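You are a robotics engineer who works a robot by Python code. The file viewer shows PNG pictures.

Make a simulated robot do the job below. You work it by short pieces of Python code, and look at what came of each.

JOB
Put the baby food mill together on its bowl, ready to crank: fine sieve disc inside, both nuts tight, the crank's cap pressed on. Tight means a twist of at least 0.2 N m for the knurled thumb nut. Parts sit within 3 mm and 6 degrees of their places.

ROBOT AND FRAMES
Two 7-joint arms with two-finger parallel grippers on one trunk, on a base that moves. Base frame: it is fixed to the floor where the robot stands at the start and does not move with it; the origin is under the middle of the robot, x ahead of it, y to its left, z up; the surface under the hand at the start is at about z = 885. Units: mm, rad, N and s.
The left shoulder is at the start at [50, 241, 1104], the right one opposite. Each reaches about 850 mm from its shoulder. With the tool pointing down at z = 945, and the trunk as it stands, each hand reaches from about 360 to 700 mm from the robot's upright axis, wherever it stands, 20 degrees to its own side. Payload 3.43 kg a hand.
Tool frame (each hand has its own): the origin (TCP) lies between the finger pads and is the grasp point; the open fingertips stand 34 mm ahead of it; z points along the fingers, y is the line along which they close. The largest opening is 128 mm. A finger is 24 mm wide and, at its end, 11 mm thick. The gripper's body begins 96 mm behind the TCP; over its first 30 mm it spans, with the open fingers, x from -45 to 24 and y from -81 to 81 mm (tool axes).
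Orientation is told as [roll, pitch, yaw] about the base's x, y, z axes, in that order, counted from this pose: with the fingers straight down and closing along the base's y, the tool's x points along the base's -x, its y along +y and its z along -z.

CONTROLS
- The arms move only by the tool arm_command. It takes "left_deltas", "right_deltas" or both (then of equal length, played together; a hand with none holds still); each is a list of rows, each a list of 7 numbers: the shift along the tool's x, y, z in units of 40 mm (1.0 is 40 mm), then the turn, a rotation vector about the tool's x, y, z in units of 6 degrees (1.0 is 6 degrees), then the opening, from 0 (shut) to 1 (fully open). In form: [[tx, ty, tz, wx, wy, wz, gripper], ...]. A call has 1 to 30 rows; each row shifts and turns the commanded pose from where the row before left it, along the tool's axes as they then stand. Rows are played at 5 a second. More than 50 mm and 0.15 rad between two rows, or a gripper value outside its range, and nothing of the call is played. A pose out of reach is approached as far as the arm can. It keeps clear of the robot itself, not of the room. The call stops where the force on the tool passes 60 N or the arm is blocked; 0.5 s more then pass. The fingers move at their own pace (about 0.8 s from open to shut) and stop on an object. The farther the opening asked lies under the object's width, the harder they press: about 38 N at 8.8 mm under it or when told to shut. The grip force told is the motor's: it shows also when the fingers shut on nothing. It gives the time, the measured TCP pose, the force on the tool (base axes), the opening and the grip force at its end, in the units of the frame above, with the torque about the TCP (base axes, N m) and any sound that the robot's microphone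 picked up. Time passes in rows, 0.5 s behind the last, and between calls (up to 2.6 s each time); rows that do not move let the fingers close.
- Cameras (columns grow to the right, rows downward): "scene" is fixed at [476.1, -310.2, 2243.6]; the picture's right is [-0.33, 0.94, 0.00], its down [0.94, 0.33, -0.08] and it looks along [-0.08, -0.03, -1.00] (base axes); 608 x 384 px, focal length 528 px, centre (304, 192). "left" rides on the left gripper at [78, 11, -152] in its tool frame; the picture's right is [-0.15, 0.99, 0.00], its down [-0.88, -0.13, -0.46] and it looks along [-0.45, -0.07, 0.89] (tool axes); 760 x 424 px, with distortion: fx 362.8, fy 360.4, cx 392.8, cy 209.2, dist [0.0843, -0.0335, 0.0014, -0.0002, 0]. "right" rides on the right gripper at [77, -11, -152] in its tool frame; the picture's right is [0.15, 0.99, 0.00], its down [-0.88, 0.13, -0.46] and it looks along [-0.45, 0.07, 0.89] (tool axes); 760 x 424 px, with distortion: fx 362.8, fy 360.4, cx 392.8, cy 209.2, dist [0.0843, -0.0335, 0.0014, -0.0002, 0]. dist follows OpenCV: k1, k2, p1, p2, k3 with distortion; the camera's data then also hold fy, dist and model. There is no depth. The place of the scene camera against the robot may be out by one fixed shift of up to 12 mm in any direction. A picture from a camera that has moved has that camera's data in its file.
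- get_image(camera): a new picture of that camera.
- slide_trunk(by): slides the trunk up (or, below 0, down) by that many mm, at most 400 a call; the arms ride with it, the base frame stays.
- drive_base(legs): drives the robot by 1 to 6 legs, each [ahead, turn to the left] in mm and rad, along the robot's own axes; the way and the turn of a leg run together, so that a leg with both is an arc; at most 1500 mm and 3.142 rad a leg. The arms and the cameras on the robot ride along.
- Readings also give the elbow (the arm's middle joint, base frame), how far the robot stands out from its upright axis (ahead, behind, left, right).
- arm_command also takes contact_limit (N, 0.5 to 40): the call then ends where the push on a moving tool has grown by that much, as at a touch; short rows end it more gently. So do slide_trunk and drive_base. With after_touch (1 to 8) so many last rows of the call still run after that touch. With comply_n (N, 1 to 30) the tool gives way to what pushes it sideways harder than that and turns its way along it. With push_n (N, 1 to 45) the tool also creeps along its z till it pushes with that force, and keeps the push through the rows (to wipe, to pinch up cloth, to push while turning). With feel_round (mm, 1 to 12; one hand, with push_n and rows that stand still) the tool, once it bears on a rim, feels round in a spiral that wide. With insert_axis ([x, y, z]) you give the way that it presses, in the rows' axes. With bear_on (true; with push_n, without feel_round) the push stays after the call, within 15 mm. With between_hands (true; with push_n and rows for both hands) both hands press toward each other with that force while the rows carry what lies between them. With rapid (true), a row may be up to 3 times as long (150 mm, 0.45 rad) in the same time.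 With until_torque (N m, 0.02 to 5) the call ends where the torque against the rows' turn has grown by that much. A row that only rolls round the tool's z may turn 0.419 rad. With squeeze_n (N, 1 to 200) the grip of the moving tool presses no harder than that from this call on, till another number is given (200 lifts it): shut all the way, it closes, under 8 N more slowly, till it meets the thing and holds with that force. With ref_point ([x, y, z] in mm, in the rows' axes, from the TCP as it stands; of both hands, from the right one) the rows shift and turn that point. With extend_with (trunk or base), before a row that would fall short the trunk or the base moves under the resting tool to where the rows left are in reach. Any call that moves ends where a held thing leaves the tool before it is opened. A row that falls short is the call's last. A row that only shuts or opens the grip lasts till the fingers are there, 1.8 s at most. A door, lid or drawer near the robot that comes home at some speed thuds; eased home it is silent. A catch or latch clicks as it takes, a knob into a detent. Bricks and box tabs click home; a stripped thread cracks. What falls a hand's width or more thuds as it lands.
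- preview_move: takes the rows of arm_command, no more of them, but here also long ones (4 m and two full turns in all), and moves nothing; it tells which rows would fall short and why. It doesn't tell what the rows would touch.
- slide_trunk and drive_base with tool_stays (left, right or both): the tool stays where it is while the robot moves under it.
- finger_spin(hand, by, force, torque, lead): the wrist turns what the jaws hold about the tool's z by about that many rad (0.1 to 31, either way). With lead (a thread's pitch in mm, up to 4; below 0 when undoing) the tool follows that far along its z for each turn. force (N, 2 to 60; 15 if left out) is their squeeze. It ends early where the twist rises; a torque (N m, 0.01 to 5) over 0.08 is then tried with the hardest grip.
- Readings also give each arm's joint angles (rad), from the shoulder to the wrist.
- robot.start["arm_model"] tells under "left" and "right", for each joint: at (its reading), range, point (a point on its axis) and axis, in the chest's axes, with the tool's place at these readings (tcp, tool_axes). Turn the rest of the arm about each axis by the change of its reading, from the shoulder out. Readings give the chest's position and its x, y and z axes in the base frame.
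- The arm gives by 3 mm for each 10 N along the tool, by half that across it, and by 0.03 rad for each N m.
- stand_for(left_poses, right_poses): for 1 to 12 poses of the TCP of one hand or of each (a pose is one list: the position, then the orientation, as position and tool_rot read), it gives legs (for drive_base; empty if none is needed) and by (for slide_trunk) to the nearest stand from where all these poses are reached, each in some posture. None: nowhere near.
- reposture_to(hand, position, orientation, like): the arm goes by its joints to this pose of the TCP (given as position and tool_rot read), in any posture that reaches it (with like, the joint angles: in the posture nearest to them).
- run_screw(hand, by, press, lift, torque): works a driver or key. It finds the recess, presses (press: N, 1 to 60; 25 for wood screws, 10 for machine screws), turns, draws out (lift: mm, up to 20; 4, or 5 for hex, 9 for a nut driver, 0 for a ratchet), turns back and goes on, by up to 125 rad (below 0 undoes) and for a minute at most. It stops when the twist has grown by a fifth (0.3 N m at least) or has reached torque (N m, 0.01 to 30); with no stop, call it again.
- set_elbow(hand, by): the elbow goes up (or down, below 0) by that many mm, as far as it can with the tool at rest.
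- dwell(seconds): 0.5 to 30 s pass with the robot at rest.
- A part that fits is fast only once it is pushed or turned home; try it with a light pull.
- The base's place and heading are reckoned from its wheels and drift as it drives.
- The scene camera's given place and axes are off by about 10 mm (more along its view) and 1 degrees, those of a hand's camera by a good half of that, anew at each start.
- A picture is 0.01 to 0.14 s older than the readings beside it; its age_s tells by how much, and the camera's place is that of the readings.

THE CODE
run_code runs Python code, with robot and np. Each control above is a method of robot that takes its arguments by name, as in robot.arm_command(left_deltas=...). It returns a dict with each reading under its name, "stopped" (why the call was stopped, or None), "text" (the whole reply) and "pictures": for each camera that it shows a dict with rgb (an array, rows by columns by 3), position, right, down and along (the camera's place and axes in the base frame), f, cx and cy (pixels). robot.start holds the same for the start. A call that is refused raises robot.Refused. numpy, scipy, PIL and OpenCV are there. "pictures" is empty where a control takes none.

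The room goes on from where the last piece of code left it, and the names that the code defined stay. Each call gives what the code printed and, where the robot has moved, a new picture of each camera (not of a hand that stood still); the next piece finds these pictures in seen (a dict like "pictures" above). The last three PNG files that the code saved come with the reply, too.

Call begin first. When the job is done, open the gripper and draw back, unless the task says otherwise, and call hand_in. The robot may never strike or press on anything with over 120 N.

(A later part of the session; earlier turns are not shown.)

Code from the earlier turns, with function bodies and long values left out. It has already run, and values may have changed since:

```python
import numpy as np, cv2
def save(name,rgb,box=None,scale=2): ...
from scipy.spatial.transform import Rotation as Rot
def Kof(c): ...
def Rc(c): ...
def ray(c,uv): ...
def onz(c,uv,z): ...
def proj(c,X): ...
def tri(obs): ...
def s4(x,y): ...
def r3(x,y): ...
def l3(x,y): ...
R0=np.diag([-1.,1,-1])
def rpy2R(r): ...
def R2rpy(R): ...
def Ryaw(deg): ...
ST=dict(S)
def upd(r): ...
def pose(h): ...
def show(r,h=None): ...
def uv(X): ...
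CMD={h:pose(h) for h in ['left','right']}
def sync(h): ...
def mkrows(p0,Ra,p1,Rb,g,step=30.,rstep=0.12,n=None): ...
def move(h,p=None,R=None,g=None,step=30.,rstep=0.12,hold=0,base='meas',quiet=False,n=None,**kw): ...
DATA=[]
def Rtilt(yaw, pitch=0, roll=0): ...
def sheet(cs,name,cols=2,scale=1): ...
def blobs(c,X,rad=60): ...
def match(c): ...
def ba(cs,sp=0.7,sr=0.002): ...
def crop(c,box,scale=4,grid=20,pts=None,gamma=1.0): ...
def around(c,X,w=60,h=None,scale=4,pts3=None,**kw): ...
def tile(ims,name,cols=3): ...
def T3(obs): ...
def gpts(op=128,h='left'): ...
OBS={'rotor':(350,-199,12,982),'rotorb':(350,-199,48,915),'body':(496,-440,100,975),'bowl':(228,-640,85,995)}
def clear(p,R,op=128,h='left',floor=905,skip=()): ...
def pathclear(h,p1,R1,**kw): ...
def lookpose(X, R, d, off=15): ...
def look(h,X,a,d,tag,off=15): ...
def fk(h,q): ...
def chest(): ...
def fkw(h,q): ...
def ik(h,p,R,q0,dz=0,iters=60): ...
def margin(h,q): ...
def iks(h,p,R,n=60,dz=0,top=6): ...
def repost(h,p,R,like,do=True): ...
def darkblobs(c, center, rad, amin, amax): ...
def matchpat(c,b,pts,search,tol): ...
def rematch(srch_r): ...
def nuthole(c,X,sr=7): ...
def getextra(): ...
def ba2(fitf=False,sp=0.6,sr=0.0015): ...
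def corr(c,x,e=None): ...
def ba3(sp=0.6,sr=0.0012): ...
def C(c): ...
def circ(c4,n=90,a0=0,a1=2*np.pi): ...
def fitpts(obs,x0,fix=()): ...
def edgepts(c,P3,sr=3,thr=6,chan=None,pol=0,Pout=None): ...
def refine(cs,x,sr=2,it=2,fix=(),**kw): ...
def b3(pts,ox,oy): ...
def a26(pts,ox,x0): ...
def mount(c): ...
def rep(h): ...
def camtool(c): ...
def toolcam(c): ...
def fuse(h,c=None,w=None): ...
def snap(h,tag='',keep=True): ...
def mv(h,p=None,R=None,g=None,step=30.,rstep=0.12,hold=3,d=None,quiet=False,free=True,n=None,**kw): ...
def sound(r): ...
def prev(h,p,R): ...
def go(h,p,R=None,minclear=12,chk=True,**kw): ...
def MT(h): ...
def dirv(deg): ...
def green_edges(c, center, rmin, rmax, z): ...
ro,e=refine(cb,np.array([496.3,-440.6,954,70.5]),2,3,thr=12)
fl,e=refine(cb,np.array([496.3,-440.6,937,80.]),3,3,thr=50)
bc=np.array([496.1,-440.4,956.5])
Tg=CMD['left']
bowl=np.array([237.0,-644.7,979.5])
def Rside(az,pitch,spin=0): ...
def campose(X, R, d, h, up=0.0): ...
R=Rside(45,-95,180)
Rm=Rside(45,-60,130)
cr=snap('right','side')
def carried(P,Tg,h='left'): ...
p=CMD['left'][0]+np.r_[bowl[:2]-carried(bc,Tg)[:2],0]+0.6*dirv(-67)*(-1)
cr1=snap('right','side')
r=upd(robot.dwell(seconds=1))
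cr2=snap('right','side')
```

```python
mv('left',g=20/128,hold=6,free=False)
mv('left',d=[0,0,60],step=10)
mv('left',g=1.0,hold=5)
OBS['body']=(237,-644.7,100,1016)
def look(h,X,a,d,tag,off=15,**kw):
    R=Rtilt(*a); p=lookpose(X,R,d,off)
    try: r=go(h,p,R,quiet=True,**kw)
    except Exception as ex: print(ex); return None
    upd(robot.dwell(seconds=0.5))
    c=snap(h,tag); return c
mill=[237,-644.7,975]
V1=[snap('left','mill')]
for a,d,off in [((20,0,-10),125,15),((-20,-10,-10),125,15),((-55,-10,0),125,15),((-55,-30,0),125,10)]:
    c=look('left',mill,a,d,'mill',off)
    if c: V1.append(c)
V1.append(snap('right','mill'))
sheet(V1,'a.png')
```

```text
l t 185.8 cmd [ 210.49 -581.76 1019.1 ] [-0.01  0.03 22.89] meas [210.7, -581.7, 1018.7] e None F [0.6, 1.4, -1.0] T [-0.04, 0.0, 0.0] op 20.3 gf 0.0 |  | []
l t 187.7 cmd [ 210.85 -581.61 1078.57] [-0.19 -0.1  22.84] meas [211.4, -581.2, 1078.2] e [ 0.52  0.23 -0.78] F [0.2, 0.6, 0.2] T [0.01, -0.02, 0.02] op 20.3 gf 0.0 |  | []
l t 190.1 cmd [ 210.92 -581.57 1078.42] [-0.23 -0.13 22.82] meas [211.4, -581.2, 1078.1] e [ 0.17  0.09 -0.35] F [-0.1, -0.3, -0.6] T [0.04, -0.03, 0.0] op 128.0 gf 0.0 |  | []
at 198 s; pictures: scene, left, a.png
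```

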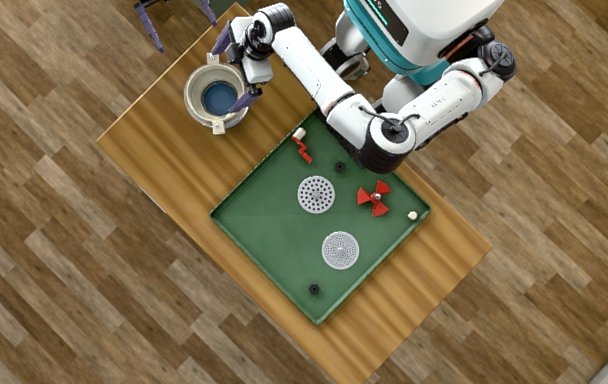

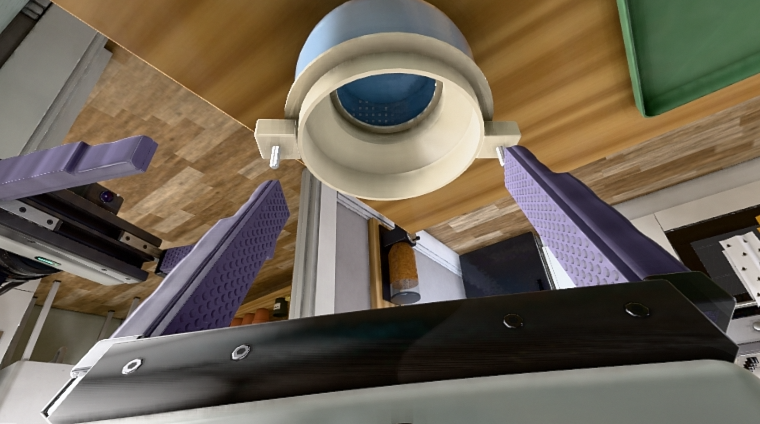

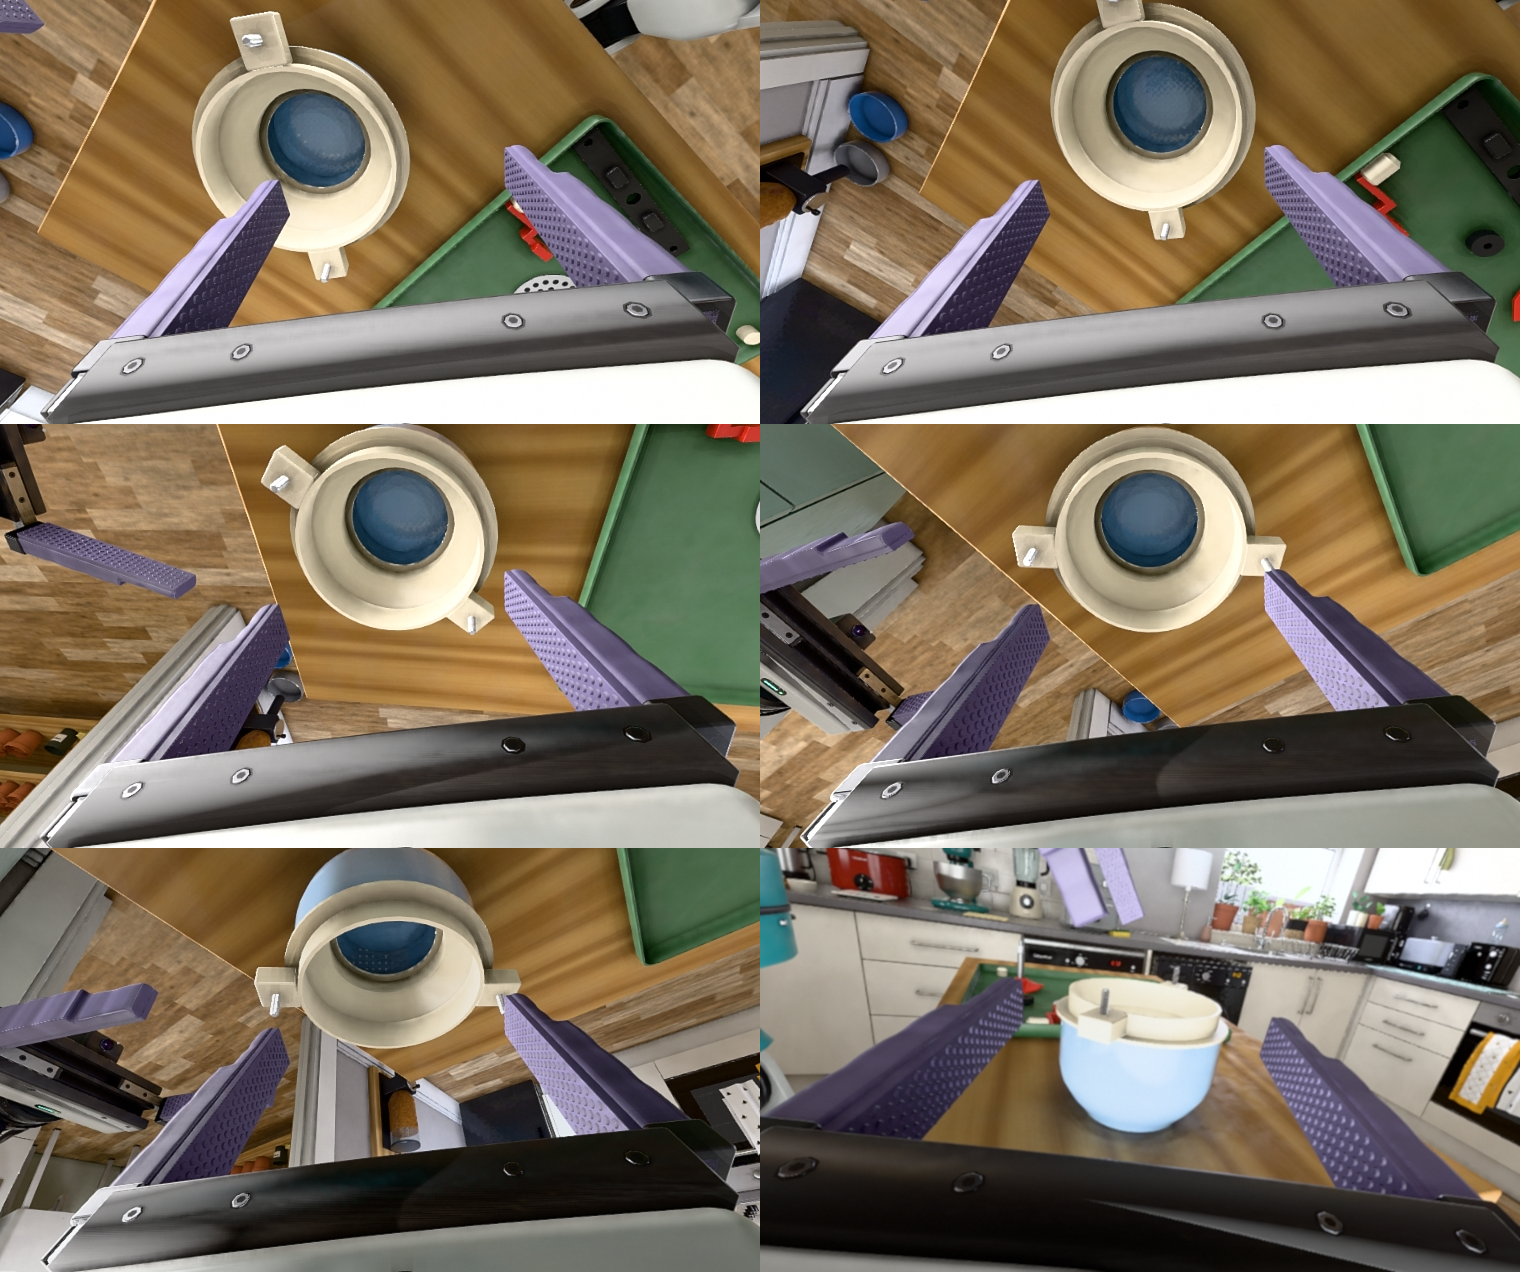

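```python
L=V1[:5]
h2,e=refine(L,np.array([237,-644.7,933,41.7]),3,3,chan=[1,0,-1],pol=1,thr=15); print('hole',h2,e)
ri2,e=refine(L,np.array([237,-644.7,999,66.]),2,3,thr=12); print('rim in',ri2,e)
ro2,e=refine(L,np.array([237,-644.7,999,69.]),2,3,thr=12); print('rim out',ro2,e)
fl2,e=refine(L,np.array([237,-644.7,980,79.5]),3,3,thr=40); print('flange',fl2,e)
for k in L: print(refine([k],h2,3,2,fix=(2,),chan=[1,0,-1],pol=1,thr=15))
fdv=[DATA[i] for i in (2,3,5,15,18,19)]
fd,e=refine(fdv,np.array([498.5,-239.8,890.6,46]),3,3,thr=50); print('fine disc',fd,e)
tile([around(k,[237,-645,985],125,110,2.6,pts3=[circ(ri2,120),circ(ro2,120),circ(fl2,120),circ(h2,120)]) for k in (L[1],L[4])]+[around(DATA[i],[*fd[:2],896],32,28,10) for i in (19,18)],'a.png',2)
```

```text
hole [ 236.69 -642.71  933.01   41.5 ] 0.34124750046076
rim in [ 237.38 -644.84  999.77   67.22] 0.46417403576434424
rim out [ 236.79 -642.74 1000.2    68.59] 0.34479991474353255
flange [ 236.91 -643.14  981.16   79.28] 0.4151928910081324
(array([ 237.55, -643.62,  933.01,   41.64]), np.float64(0.1043810258891611))
(array([ 236.41, -642.27,  933.01,   41.47]), np.float64(0.11391546556515664))
(array([ 236.57, -643.16,  933.01,   41.56]), np.float64(0.16936909848053716))
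(array([ 236.64, -642.67,  933.01,   41.5 ]), np.float64(0.16714113977159428))
(array([ 236.97, -641.92,  933.01,   41.61]), np.float64(0.11400309656725227))
fine disc [ 502.55 -240.22  890.37   47.24] 0.13121701110219064
at 198 s; pictures: a.png
```

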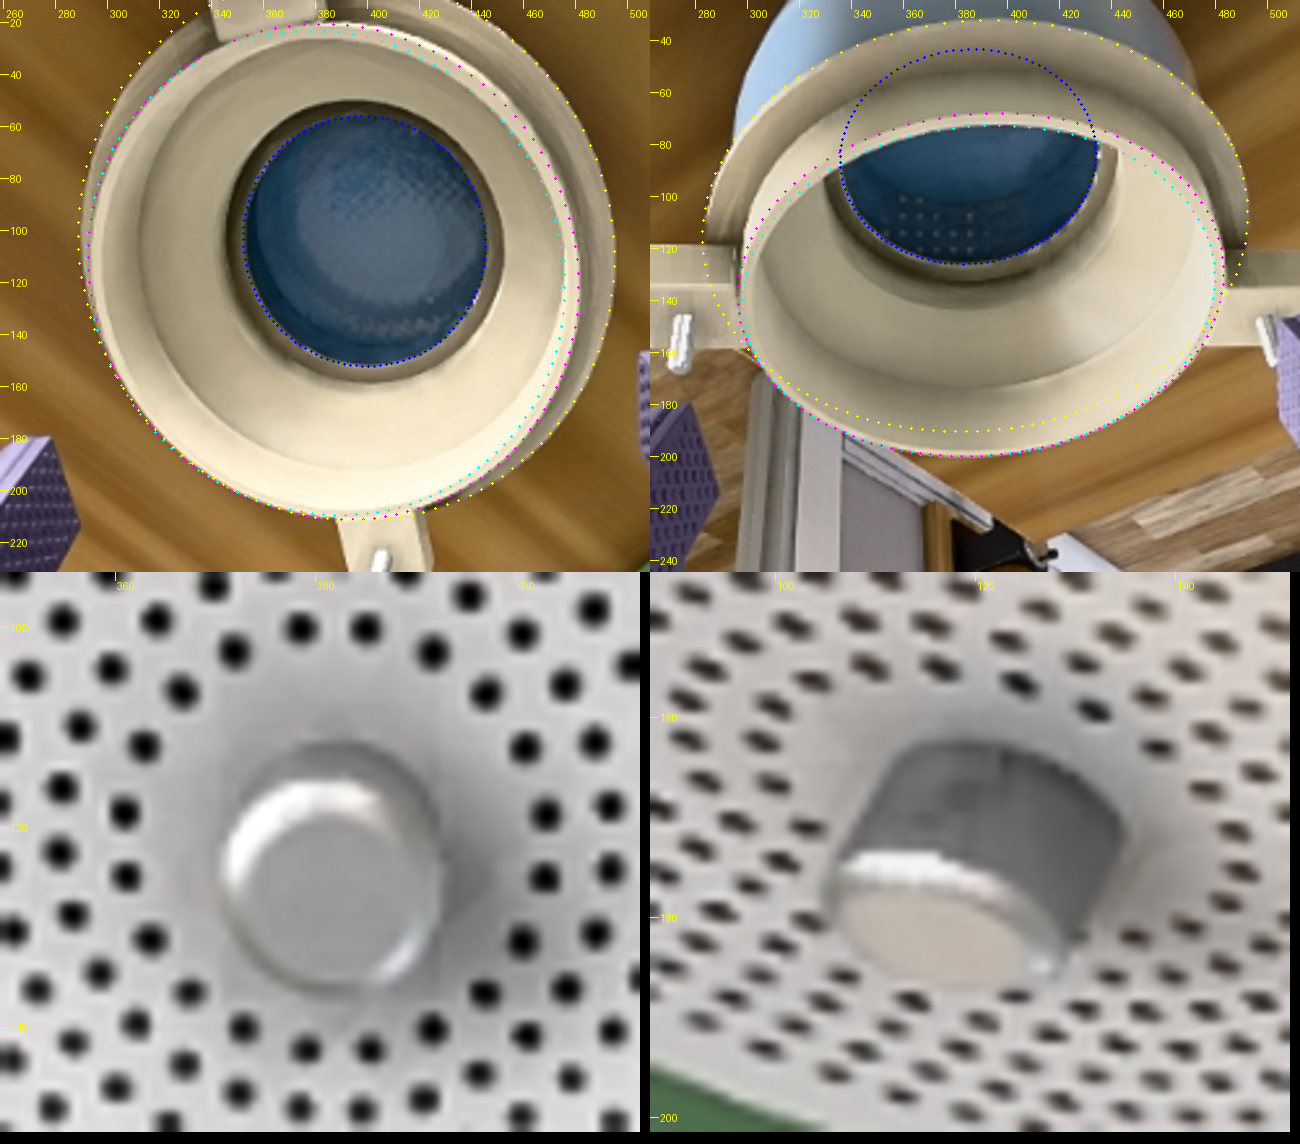

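```python
print(T3([(DATA[19],(381.7,126)),(DATA[18],(116.3,182.5))]))
MC=np.array([236.8,-642.8])
go('left',[300,-480,1100],Ryaw(0),g=36/128)
go('left',[502.5,-240.2,1060],Ryaw(10))
mv('left',[502.5,-240.2,955],step=15)
upd(robot.dwell(seconds=0.5)); c=snap('left','finepre')
print(refine([c],fd,3,2,fix=(2,),thr=50))
tile([around(c,[*fd[:2],896],110,90,5,pts3=[circ(fd,120),circ([*fd[:2],904,7],40)])],'a.png',1)
```

```text
(array([ 501.87, -240.04,  903.96]), array([ 0.1,  0. , -0.1, -0. ]))
l t 201.0 cmd [ 299.96 -480.75 1100.25] [-0.01  0.06 -0.12] meas [300.5, -482.2, 1100.7] e [-0.09 -1.72  0.57] F [-0.5, 0.3, -0.2] T [0.0, 0.03, 0.0] op 35.5 gf 0.1 |  | []
l t 203.9 cmd [ 501.76 -241.17 1060.22] [-0.14 -0.11 10.01] meas [501.8, -241.8, 1060.5] e [-1.04 -1.37  0.31] F [0.1, -0.1, 0.0] T [-0.01, -0.02, 0.0] op 35.5 gf 0.0 |  | []
l t 206.2 cmd [ 502.64 -240.25  955.59] [-0.15 -0.17 10.01] meas [502.7, -240.9, 955.7] e [ 0.29 -0.1   1.19] F [-0.1, -0.6, 0.5] T [-0.06, 0.02, -0.02] op 35.5 gf 0.1 |  | []
(array([ 502.28, -240.38,  890.37,   47.22]), np.float64(0.08407832614358313))
at 207 s; pictures: scene, left, a.png
```

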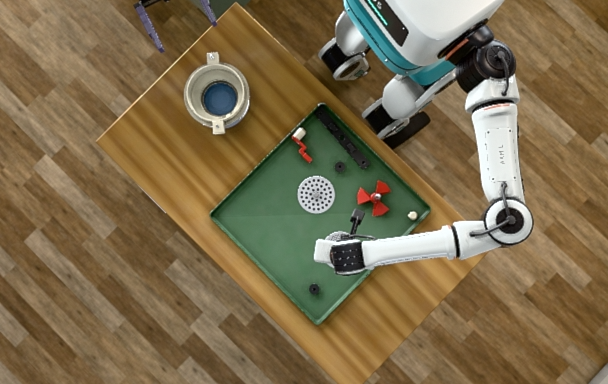

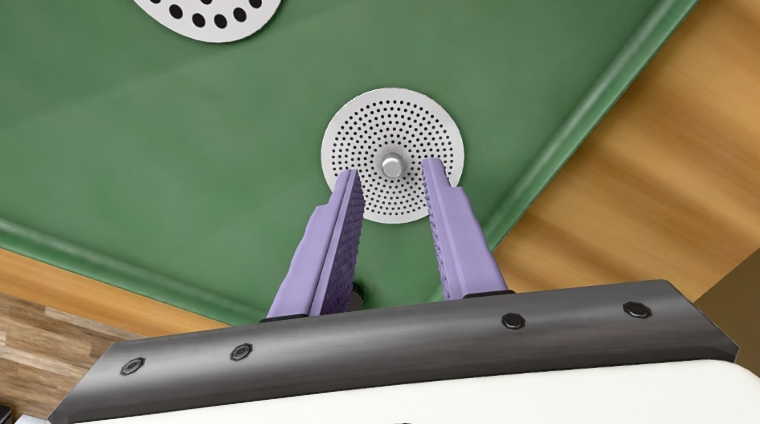

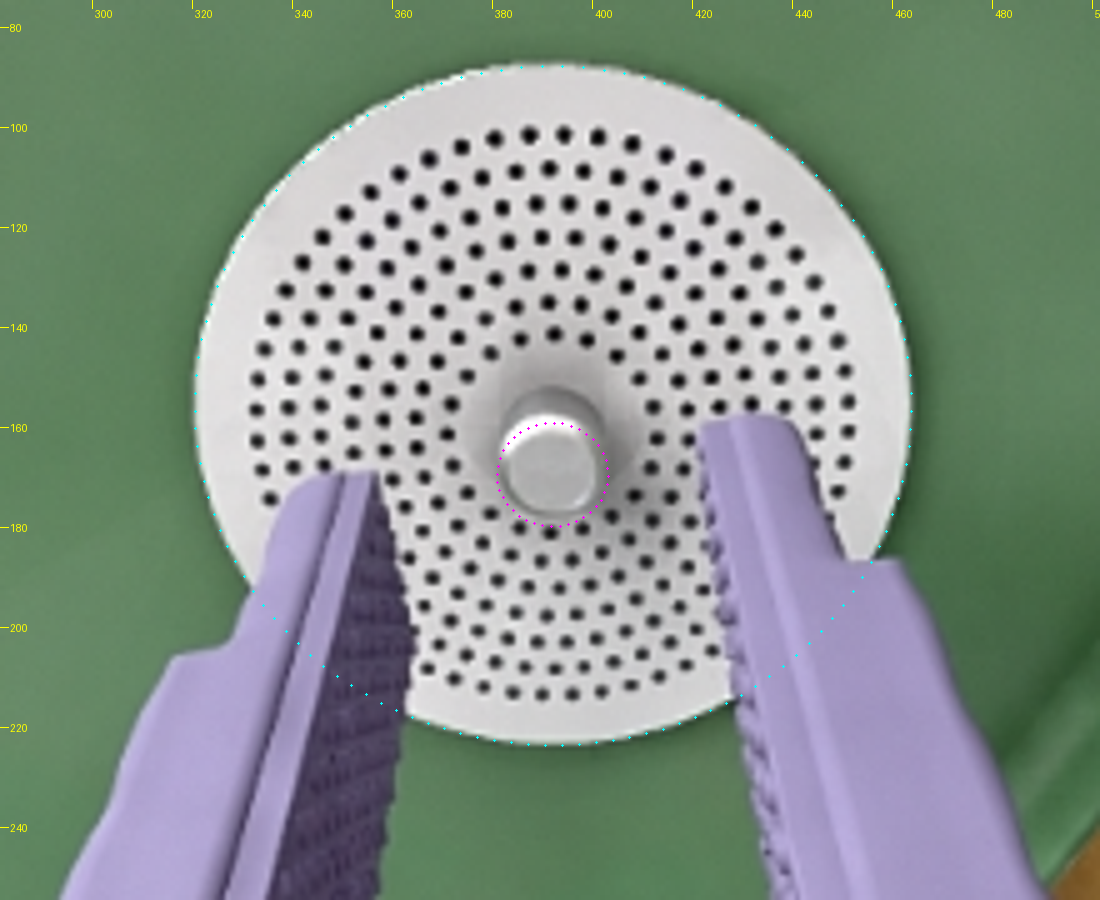

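```python
mv('left',[502.3,-240.3,926.5],Ryaw(10),step=4,contact_limit=5)
mv('left',g=0,hold=7,free=False,squeeze_n=25)
mv('left',d=[0,0,25],step=5)
upd(robot.dwell(seconds=0.5)); c=snap('left','fineheld')
def toolview(c):
    # camera in a frame = tool frame flipped so that z is up (R0 convention), origin at TCP
    t=toolcam(c); t2=dict(t)
    for k in ('position','right','down','along'): t2[k]=R0@np.array(t[k])
    return t2
_C=C
def C(c): return _C(c) if 'hand' in c else c
tv=toolview(c)
x,e=refine([tv],np.array([0,0,-36,47.2]),3,3,fix=(3,),thr=50); print('in hand',x,e)
x,e=refine([tv],np.array([0,0,-36.1,47.2]),3,3,fix=(2,),thr=50); print('in hand',x,e)
tile([around(tv,[0,0,-30],110,90,5,pts3=[circ(x,120)])],'a.png',1)
```

```text
l t 209.1 cmd [ 502.16 -239.96  926.92] [ 0.18 -0.06  9.99] meas [500.4, -238.8, 926.4] e [-0.4   0.95  1.18] F [0.3, 0.7, -0.9] T [-0.02, 0.01, -0.01] op 35.5 gf 0.0 |  | []
l t 211.9 cmd [ 502.16 -239.96  926.92] [ 0.18 -0.06  9.99] meas [500.5, -238.8, 926.6] e None F [-0.5, -0.4, 0.2] T [-0.02, -0.04, -0.01] op 12.8 gf 23.1 |  | []
l t 213.9 cmd [ 502.9 -240.4  951.3] [ 0.34 -0.11 10.03] meas [502.9, -240.4, 951.3] e None F [-0.3, 0.0, -0.2] T [-0.03, -0.03, -0.02] op 0.2 gf 1.6 | stopped in row 8 (left hand): the held thing left the tool; the commanded pose is now the  | []
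in hand [ -0.7   -0.07 -61.17  47.2 ] 0.07014719913006928
in hand [ -9.76   1.36 -36.1   41.91] 0.06262775038250368
at 214 s; pictures: scene, left, a.png
```

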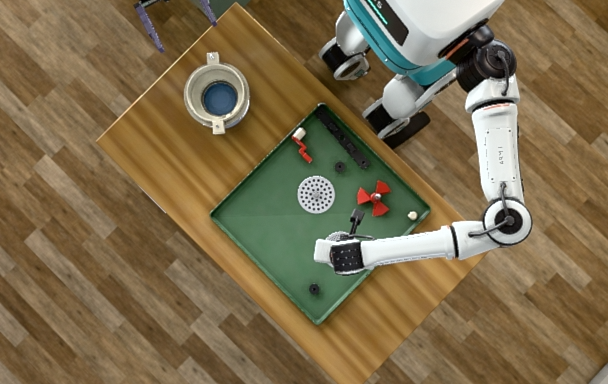

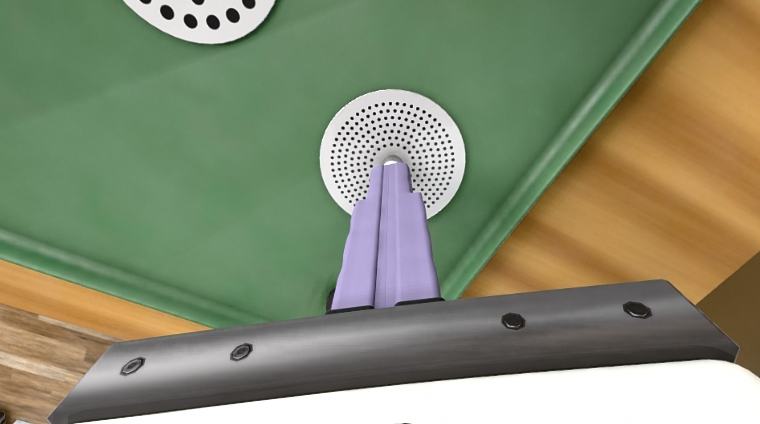

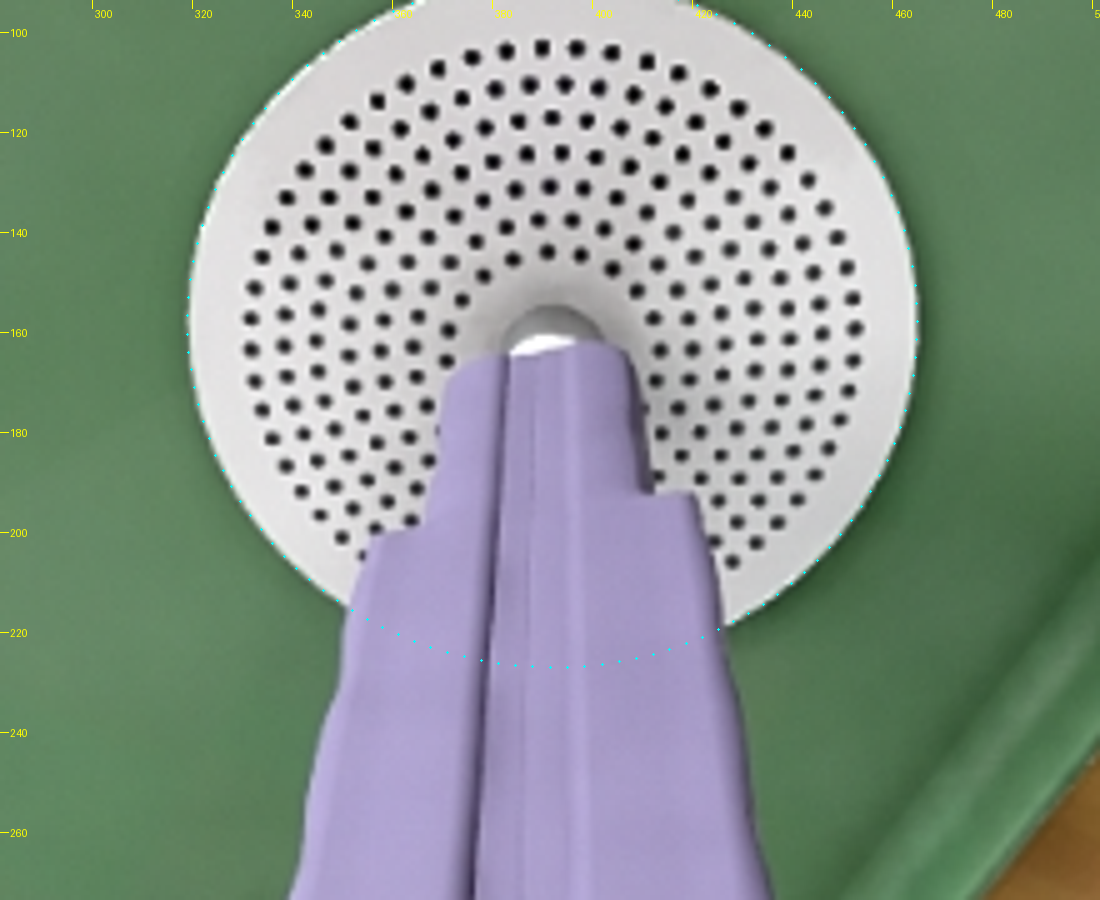

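```python
mv('left',g=30/128,hold=5,squeeze_n=200)
upd(robot.dwell(seconds=0.5)); c=snap('left','finepre')
x,e=refine([c],fd,3,2,fix=(2,),thr=50); print(x,e)
mv('left',[x[0],x[1],931],Ryaw(10),step=5)
r=mv('left',[x[0],x[1],921],step=1,contact_limit=3,free=False)
mv('left',d=[0,0,0.6],free=False)
mv('left',g=0,hold=7,free=False)
for i in range(4):
    r=mv('left',d=[0,0,1.5],hold=4,free=False)
    c=snap('left','t',keep=False); tv=toolview(c); print('   in hand',refine([tv],np.array([0,0,-35.5,47.2]),4,3,fix=(3,),thr=50))
    if r['stopped']: break
```

```text
l t 216.2 cmd [ 503.17 -239.74  951.67] [ 0.28 -0.17  9.99] meas [502.9, -240.5, 951.3] e [0.33 0.79 0.44] F [-0.4, 0.1, -0.2] T [-0.03, -0.02, -0.03] op 30.0 gf 0.2 |  | []
[ 503.04 -239.13  890.37   47.29] 0.08391678298204752
l t 218.4 cmd [ 502.6  -239.12  930.82] [-0.07 -0.1   9.99] meas [502.9, -241.1, 929.2] e [-0.93  0.02 -0.39] F [-0.5, 0.2, -0.9] T [0.02, 0.0, 0.01] op 30.0 gf 0.0 |  | []
l t 220.6 cmd [ 502.86 -239.13  925.07] [-0.07 -0.1   9.99] meas [503.5, -240.2, 925.1] e None F [-0.6, 1.1, 0.2] T [-0.01, 0.01, -0.02] op 30.0 gf 0.0 | stopped in row 8 (left hand): the force on the tool changed by as much as was asked; the c | []
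l t 221.4 cmd [ 502.86 -239.13  925.67] [-0.07 -0.1   9.99] meas [503.5, -240.0, 925.1] e None F [-0.3, 0.6, 0.3] T [0.0, 0.01, -0.01] op 30.0 gf 0.0 |  | []
l t 223.6 cmd [ 502.86 -239.13  925.67] [-0.07 -0.1   9.99] meas [503.5, -240.0, 925.1] e None F [-0.5, 0.5, 0.4] T [-0.01, 0.04, -0.02] op 12.5 gf 37.9 |  | []
l t 224.7 cmd [ 502.86 -239.13  927.17] [-0.07 -0.1   9.99] meas [503.0, -238.6, 926.3] e None F [0.5, 0.3, -1.1] T [0.02, 0.03, 0.0] op 12.5 gf 38.4 |  | []
   in hand (array([ -1.48,  -0.25, -34.85,  47.2 ]), np.float64(0.07061472856775808))
l t 225.8 cmd [ 502.86 -239.13  928.67] [-0.07 -0.1   9.99] meas [502.9, -238.8, 928.4] e None F [-0.4, -0.1, -0.3] T [0.03, 0.03, 0.01] op 12.5 gf 38.2 |  | []
   in hand (array([ -1.49,  -0.24, -34.84,  47.2 ]), np.float64(0.0714775065195532))
l t 226.9 cmd [ 502.86 -239.13  930.17] [-0.07 -0.1   9.99] meas [503.1, -238.6, 929.3] e None F [-0.2, -0.3, -1.2] T [-0.01, 0.0, 0.04] op 12.5 gf 37.9 |  | []
   in hand (array([ -1.51,  -0.24, -34.81,  47.2 ]), np.float64(0.07175516330965692))
l t 228.0 cmd [ 502.86 -239.13  931.67] [-0.07 -0.1   9.99] meas [503.8, -239.3, 931.8] e None F [-0.7, 0.2, -1.1] T [0.0, -0.01, -0.01] op 12.5 gf 38.1 |  | []
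   in hand (array([ -1.52,  -0.23, -34.8 ,  47.2 ]), np.float64(0.07068147717498974))
at 228 s; pictures: scene, left
```

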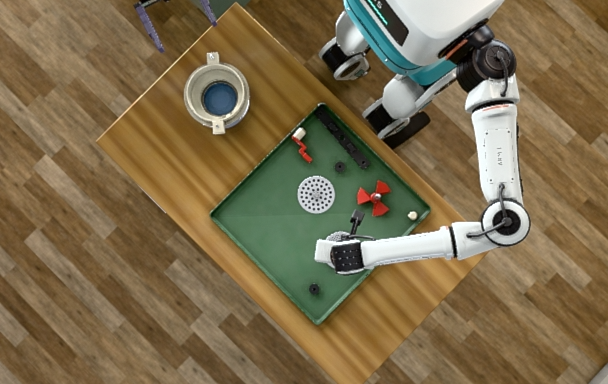

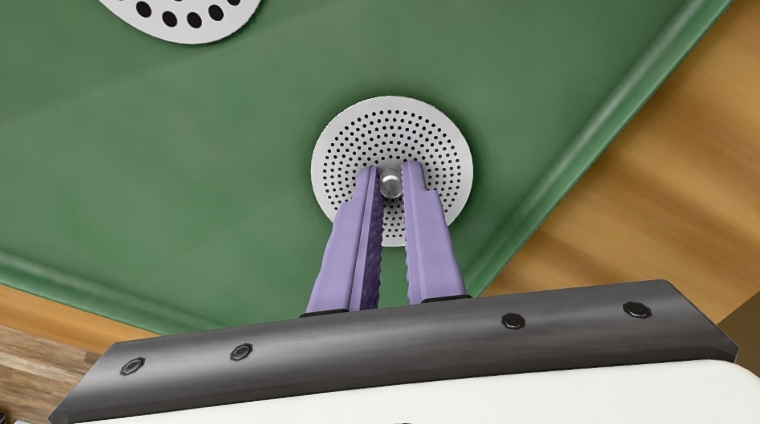

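```python
def inh():
    c=snap('left','t',keep=False); tv=toolview(c); print('   in hand',refine([tv],np.array([-1,0,-35.,47.2]),4,3,fix=(3,),thr=50),ST['left_opening'])
for d in ([0,0,10],[0,0,-8],[0,0,10],[-10,0,0],[10,0,0]):
    r=mv('left',d=d,hold=2,free=False,step=10); inh()
    if r['stopped']: break
upd(robot.dwell(seconds=4)); inh()
```

```text
l t 228.7 cmd [ 502.86 -239.13  941.67] [-0.07 -0.1   9.99] meas [502.9, -238.5, 941.4] e None F [0.1, 0.0, -0.4] T [-0.04, 0.02, -0.02] op 12.5 gf 38.2 |  | []
   in hand (array([ -1.53,  -0.23, -34.8 ,  47.2 ]), np.float64(0.07390201342934688)) 12.5
l t 229.4 cmd [ 502.86 -239.13  933.67] [-0.07 -0.1   9.99] meas [502.7, -239.5, 932.7] e None F [-0.4, -0.2, -1.0] T [-0.02, -0.01, 0.0] op 12.5 gf 38.0 |  | []
   in hand (array([ -1.52,  -0.23, -34.8 ,  47.2 ]), np.float64(0.06704107887323119)) 12.5
l t 230.1 cmd [ 502.86 -239.13  943.67] [-0.07 -0.1   9.99] meas [503.4, -239.8, 942.8] e None F [0.0, -0.5, -0.2] T [-0.01, 0.01, -0.02] op 12.5 gf 38.3 |  | []
   in hand (array([ -1.53,  -0.23, -34.8 ,  47.2 ]), np.float64(0.07459713957345215)) 12.5
l t 230.9 cmd [ 492.86 -239.13  943.67] [-0.07 -0.1   9.99] meas [492.1, -238.1, 945.0] e None F [0.4, 0.5, -0.9] T [0.02, -0.01, 0.03] op 12.5 gf 37.8 |  | []
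   in hand (array([ -1.53,  -0.23, -34.8 ,  47.2 ]), np.float64(0.07584531981267872)) 12.5
l t 231.5 cmd [ 502.86 -239.13  943.67] [-0.07 -0.1   9.99] meas [501.2, -239.0, 943.4] e None F [0.0, 0.2, 0.1] T [0.03, -0.02, -0.02] op 12.5 gf 37.9 |  | []
   in hand (array([ -1.53,  -0.23, -34.8 ,  47.2 ]), np.float64(0.07285020203350356)) 12.5
   in hand (array([ -1.53,  -0.24, -34.78,  47.2 ]), np.float64(0.06846946051090086)) 12.5
at 236 s; pictures: scene, left
```

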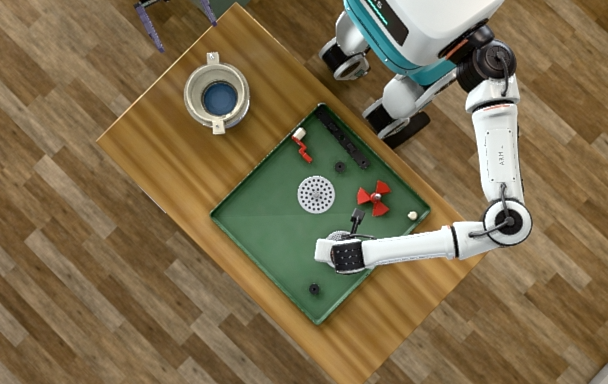

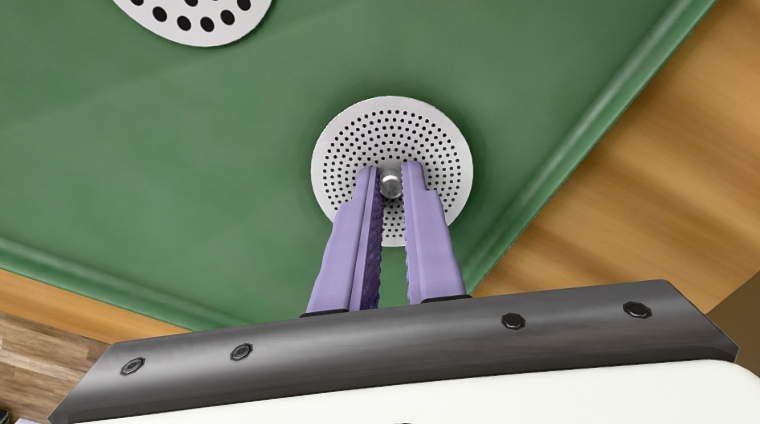

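```python
mv('left',[502,-240,1085],step=12)
off=Rot.from_euler('z',10,degrees=True).apply([-1.53,-0.24,0])
tg=np.r_[MC,0]-off
go('left',[tg[0],tg[1],1085],Ryaw(10),step=15,chk=False); inh()
mv('left',[tg[0],tg[1],1010],Ryaw(10),step=8)
mv('left',[tg[0],tg[1],996],Ryaw(10),step=5)
upd(robot.dwell(seconds=0.5)); c=snap('left','fineover'); tv=toolview(c)
print(refine([c],np.r_[MC,1000,68.6],3,3,fix=(2,),thr=40))
tile([around(c,[*MC,960],150,120,4,pts3=[circ([*MC,1000,68.7],120),circ([*MC,980.5,79.4],120),circ([*MC,961,47.2],120)])],'a.png',1)
```

```text
l t 238.6 cmd [ 501.14 -239.74 1085.86] [-0.2  -0.15 10.04] meas [500.6, -240.0, 1086.6] e [-1.14  0.34  1.15] F [0.5, -0.2, 0.6] T [0.02, -0.02, 0.0] op 12.5 gf 38.1 |  | []
l t 246.4 cmd [ 236.63 -642.95 1084.63] [ 0.2  -0.04  9.91] meas [236.5, -643.1, 1084.9] e [-1.94 -0.78 -0.44] F [0.0, 0.7, 0.0] T [0.0, 0.01, 0.01] op 12.5 gf 38.5 |  | []
   in hand (array([ -1.67,  -0.29, -34.54,  47.2 ]), np.float64(0.10728065220089178)) 12.5
l t 249.1 cmd [ 238.48 -641.99 1009.58] [ 0.09 -0.03  9.95] meas [238.9, -642.7, 1009.0] e [ 0.43  0.62 -0.83] F [0.5, 1.2, -0.1] T [0.0, 0.02, 0.02] op 12.5 gf 37.6 |  | []
l t 250.4 cmd [ 238.53 -642.03  996.55] [ 0.1  -0.03  9.94] meas [238.4, -641.6, 997.1] e [0.76 0.76 1.54] F [0.0, -0.2, -0.7] T [-0.02, 0.02, -0.02] op 12.5 gf 38.4 |  | []
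(array([ 237.23, -643.65, 1000.  ,   68.82]), np.float64(0.10363453017927071))
at 251 s; pictures: scene, left, a.png
```

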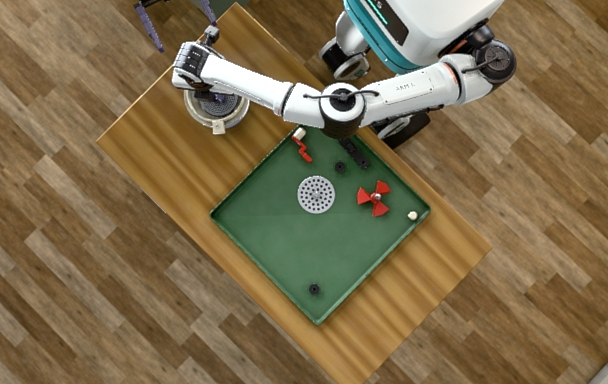

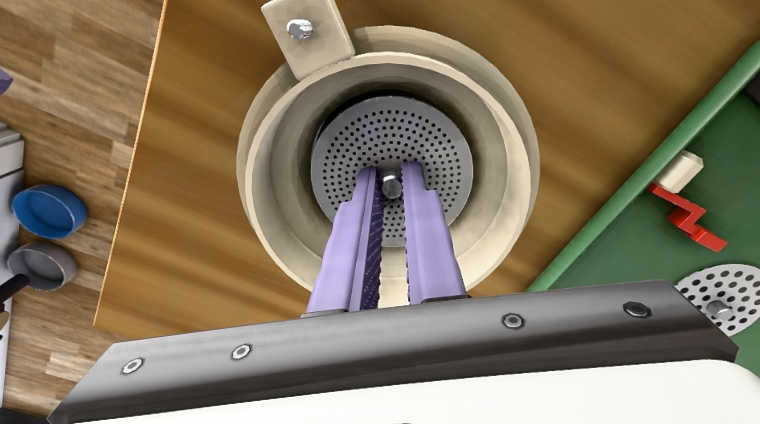

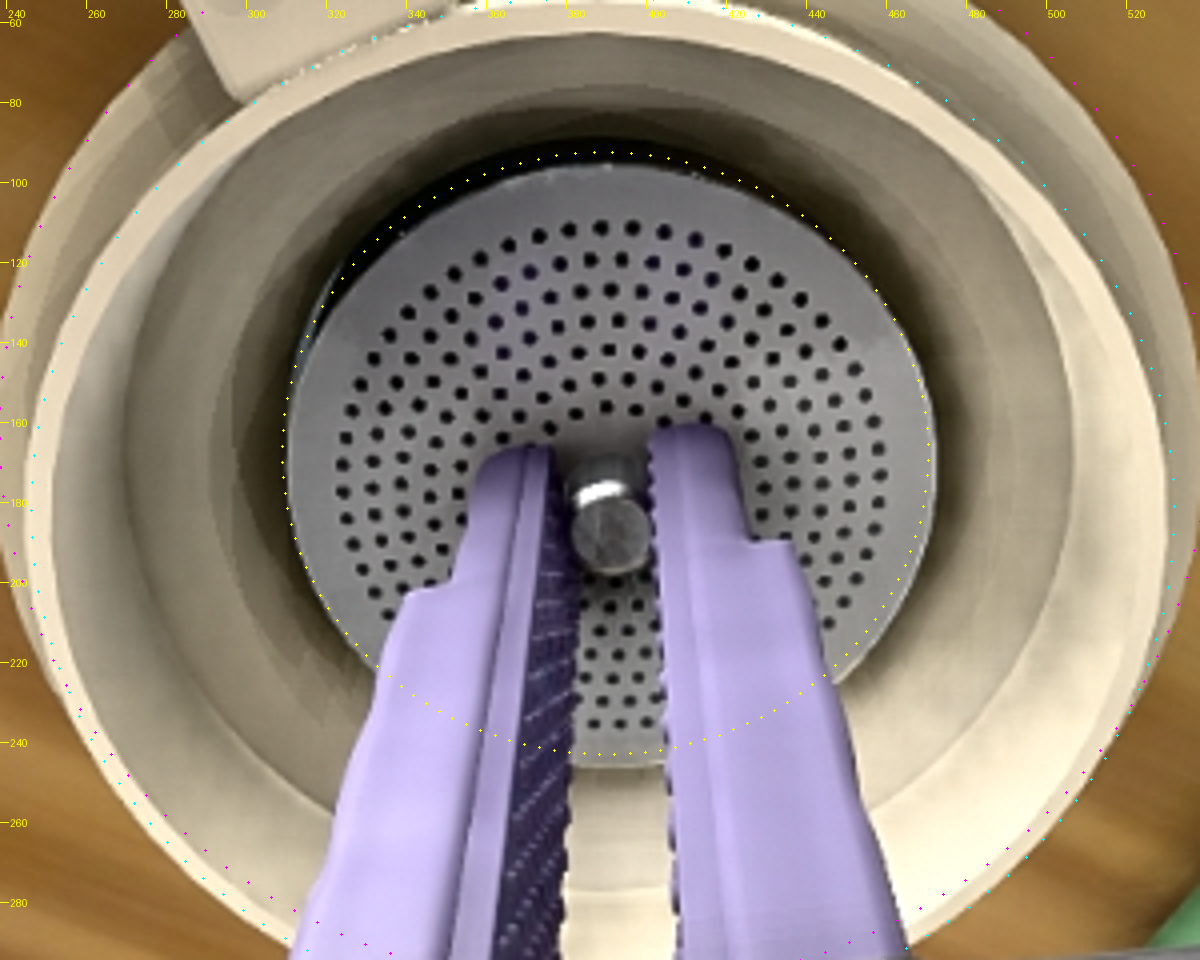

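```python
def w2t(P,h='left'):
    p,R=CMD[h]; return (np.asarray(P,float)-p)@R@R0
def t2w(P,h='left'):
    p,R=CMD[h]; return np.asarray(P,float)@R0@R.T+p
rim_t,e=refine([tv],np.r_[w2t([*MC,1000]),68.8],3,3,fix=(3,),thr=40); print(rim_t,e,t2w(rim_t[:3]))
rim_t2,e=refine([tv],np.r_[w2t([*MC,1000]),68.8],3,3,fix=(2,),thr=40); print(rim_t2,e,t2w(rim_t2[:3]))
dsc,e=refine([tv],np.array([-1.5,0,-35.,47.2]),3,3,fix=(3,),thr=40); print(dsc,e,t2w(dsc[:3]))
dd=t2w(rim_t[:3])-t2w([-1.53,-0.24,-34.8]); print(dd)
mv('left',d=[dd[0],dd[1],-6],step=3)
r=mv('left',d=[0,0,-24],step=1.2,contact_limit=4,free=False)
upd(robot.dwell(seconds=1)); show(ST,'left'); inh()
```

```text
[-2.46 -1.82  2.22 68.8 ] 0.1069353747456745 [ 236.43 -644.25  998.77]
[-3.07 -1.71  3.45 68.27] 0.10569937374215499 [ 235.81 -644.25 1000.  ]
[ -1.38  -0.22 -34.58  47.2 ] 0.09502716018473478 [ 237.22 -642.42  961.97]
[-0.65 -1.79 37.02]
l t 252.2 cmd [ 238.2  -643.26  990.46] [ 0.17 -0.02  9.92] meas [238.5, -643.2, 990.2] e [ 1.09  1.93 -0.33] F [0.1, 0.1, -0.4] T [-0.02, 0.0, 0.03] op 12.5 gf 38.0 |  | []
l t 256.5 cmd [ 238.2  -643.26  972.5 ] [ 0.17 -0.02  9.92] meas [238.2, -644.0, 972.5] e None F [-0.2, -0.7, 0.1] T [-0.02, -0.03, 0.03] op 12.5 gf 38.0 | stopped in row 19 (left hand): the force on the tool changed by as much as was asked; the  | []
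left t 257.5 p [238.2, -644.0, 972.5] rpy [ 0.1 -0.1  9.9] F [-0.3, 0.9, 0.2] T [-0.01, -0.05, 0.0] op 12.5 gf 38.0 stop: None
   in hand (array([ -2.06,  -0.16, -20.11,  47.2 ]), np.float64(0.11297165423695432)) 12.5
at 258 s; pictures: scene, left
```

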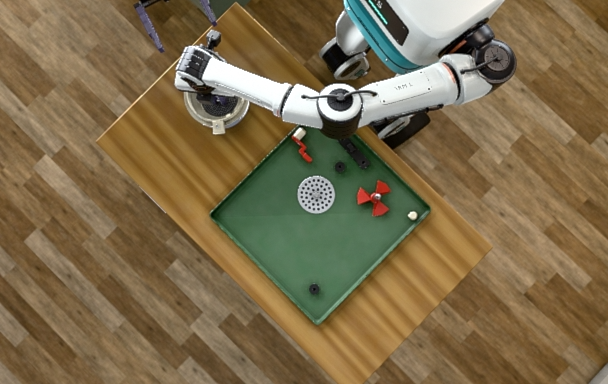

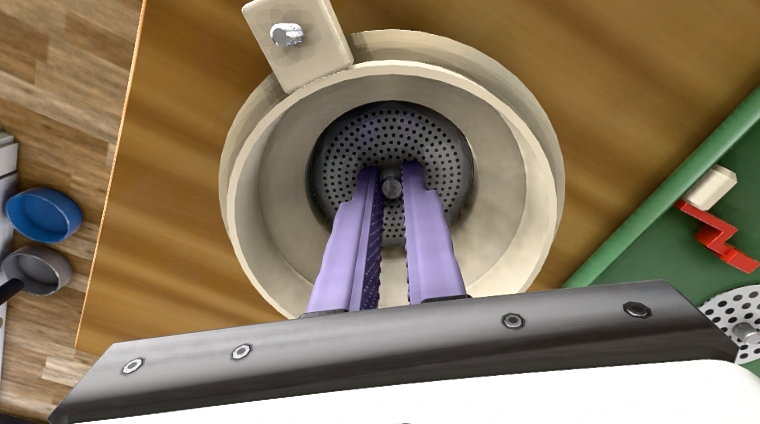

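```python
mv('left',g=28/128,hold=6,free=False)
mv('left',d=[0,0,40],step=8)
upd(robot.dwell(seconds=0.5)); V2=[snap('left','disc')]
mv('left',d=[0,0,60],step=15)
mv('left',g=1.0,hold=5)
upd(robot.dwell(seconds=0.5)); V2.append(snap('left','disc'))
for a,d,off in [((-20,-10,-10),115,15),((-55,-20,0),115,15)]:
    c=look('left',mill,a,d,'disc',off)
    if c: V2.append(c)
tile([around(k,[*MC,955],110,90,3.2,gamma=0.7) for k in V2],'a.png',2)
```

```text
l t 259.5 cmd [ 238.2  -643.26  972.5 ] [ 0.17 -0.02  9.92] meas [238.2, -644.0, 972.5] e None F [0.2, -0.1, 0.0] T [-0.03, 0.06, 0.02] op 27.7 gf 0.1 |  | []
l t 261.2 cmd [ 238.38 -643.26 1011.86] [ 0.12 -0.03  9.92] meas [238.7, -643.1, 1012.0] e [ 0.27 -0.   -0.98] F [0.0, -0.1, 0.6] T [-0.01, 0.02, 0.02] op 27.7 gf 0.1 |  | []
l t 263.2 cmd [ 237.92 -643.44 1071.52] [ 0.11 -0.03  9.88] meas [237.0, -643.4, 1070.4] e [-1.05 -0.42 -0.78] F [1.3, 0.0, 0.2] T [-0.02, 0.01, 0.0] op 27.7 gf 0.1 |  | []
l t 265.6 cmd [ 237.8  -643.52 1071.38] [ 0.11 -0.04  9.87] meas [237.2, -643.4, 1070.4] e [-0.36 -0.25 -0.42] F [0.4, -0.1, -0.1] T [-0.01, 0.01, -0.01] op 127.4 gf 0.1 |  | []
at 271 s; pictures: scene, left, a.png
```

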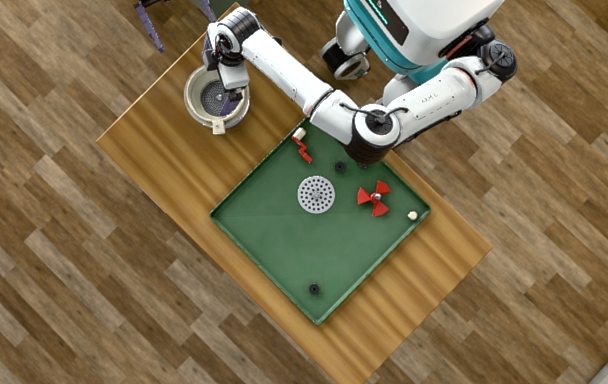

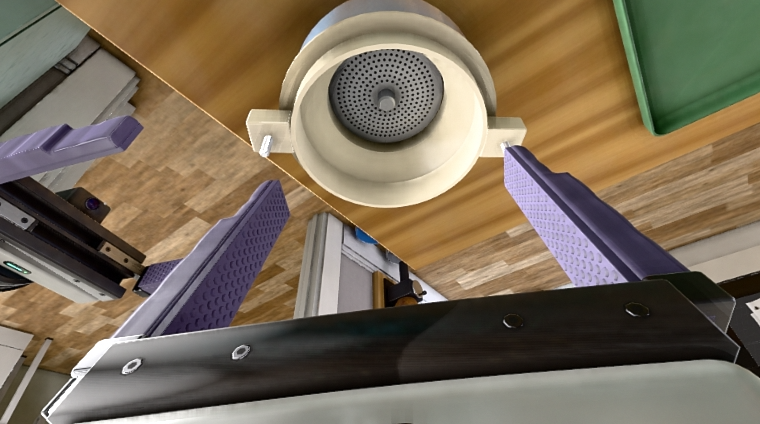

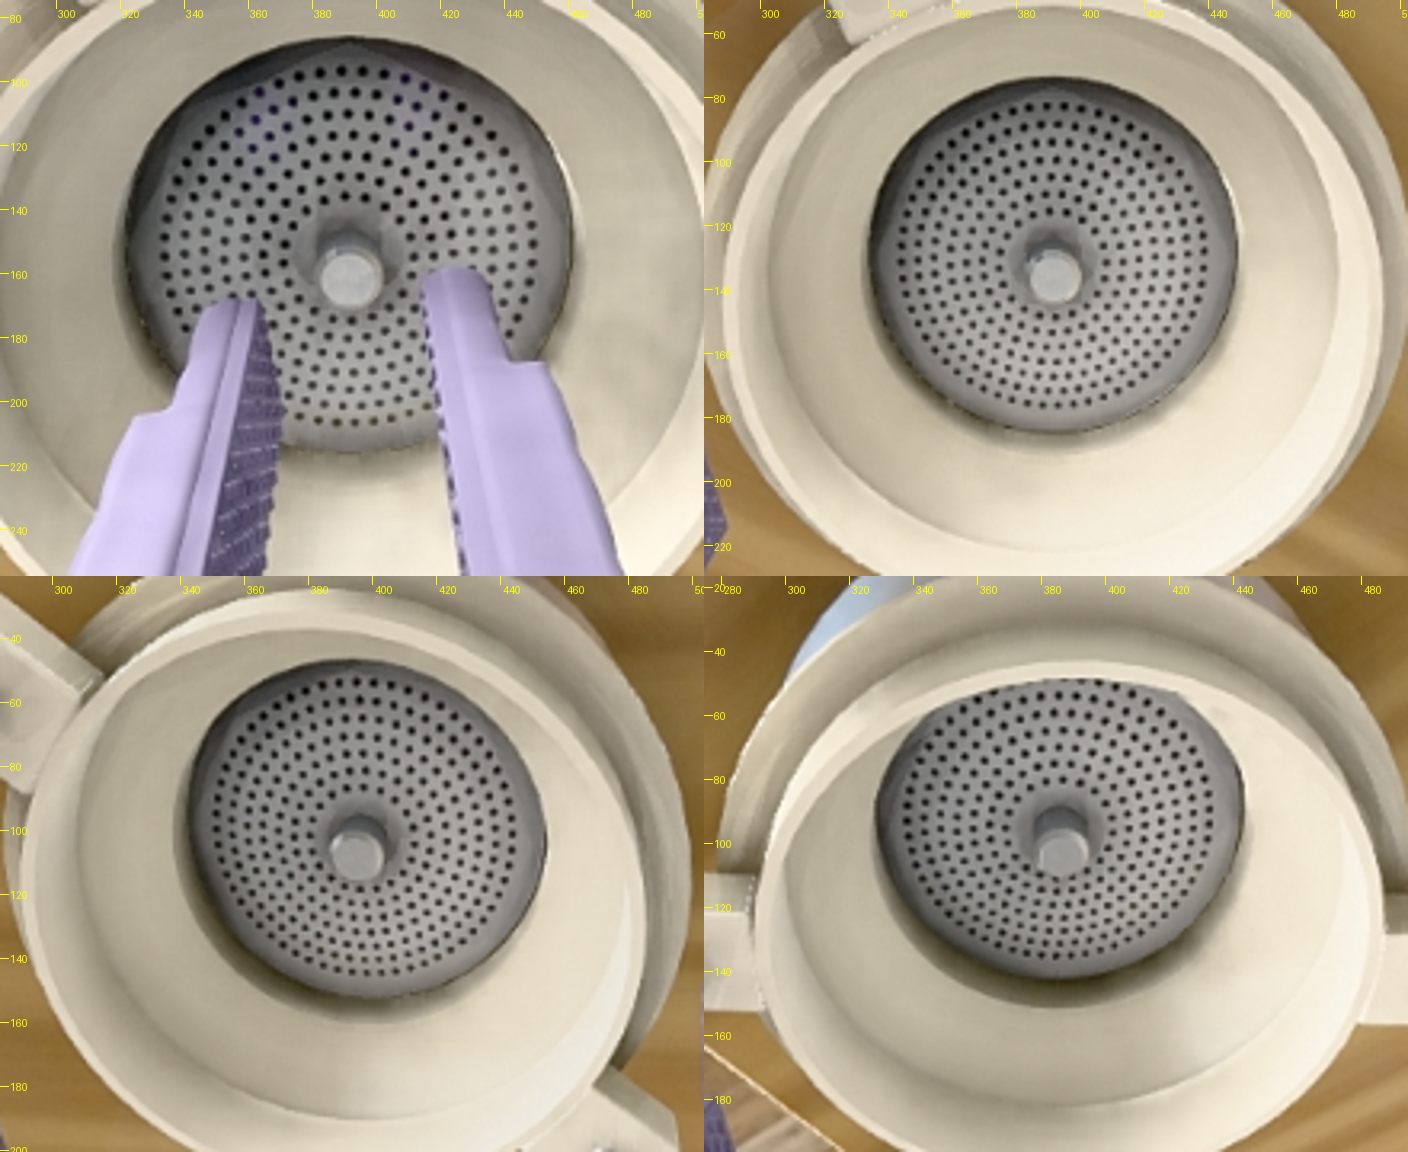

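```python
def tp(i,x,y,boxes,scale,w,h,cols=2):
    pass
obs=[]
for k,(x,y,ox,oy) in zip(V2,[(351,279,0,0),(1053,277,704,0),(357,856,0,576),(1063,855,704,576)]):
    u=proj(C(k),[*MC,955]); b=(int(u[0]-110),int(u[1]-90)); obs.append((k,(b[0]+(x-ox)/3.2-.5,b[1]+(y-oy)/3.2-.5)))
pin=T3(obs); print(pin)
rv=[DATA[i] for i in (13,14,15,16,17,18)]
tile([around(k,[350,-199,960],45,40,5.5) for k in rv],'a.png',3)
tile([around(k,[350,-199,915],95,75,2.6) for k in rv],'b.png',3)
```

```text
(array([ 237.37, -643.82,  945.56]), array([-0.7,  0. ,  0.6,  1.4, -0. ,  0.1, -1.3, -0.8]))
at 271 s; pictures: a.png, b.png
```

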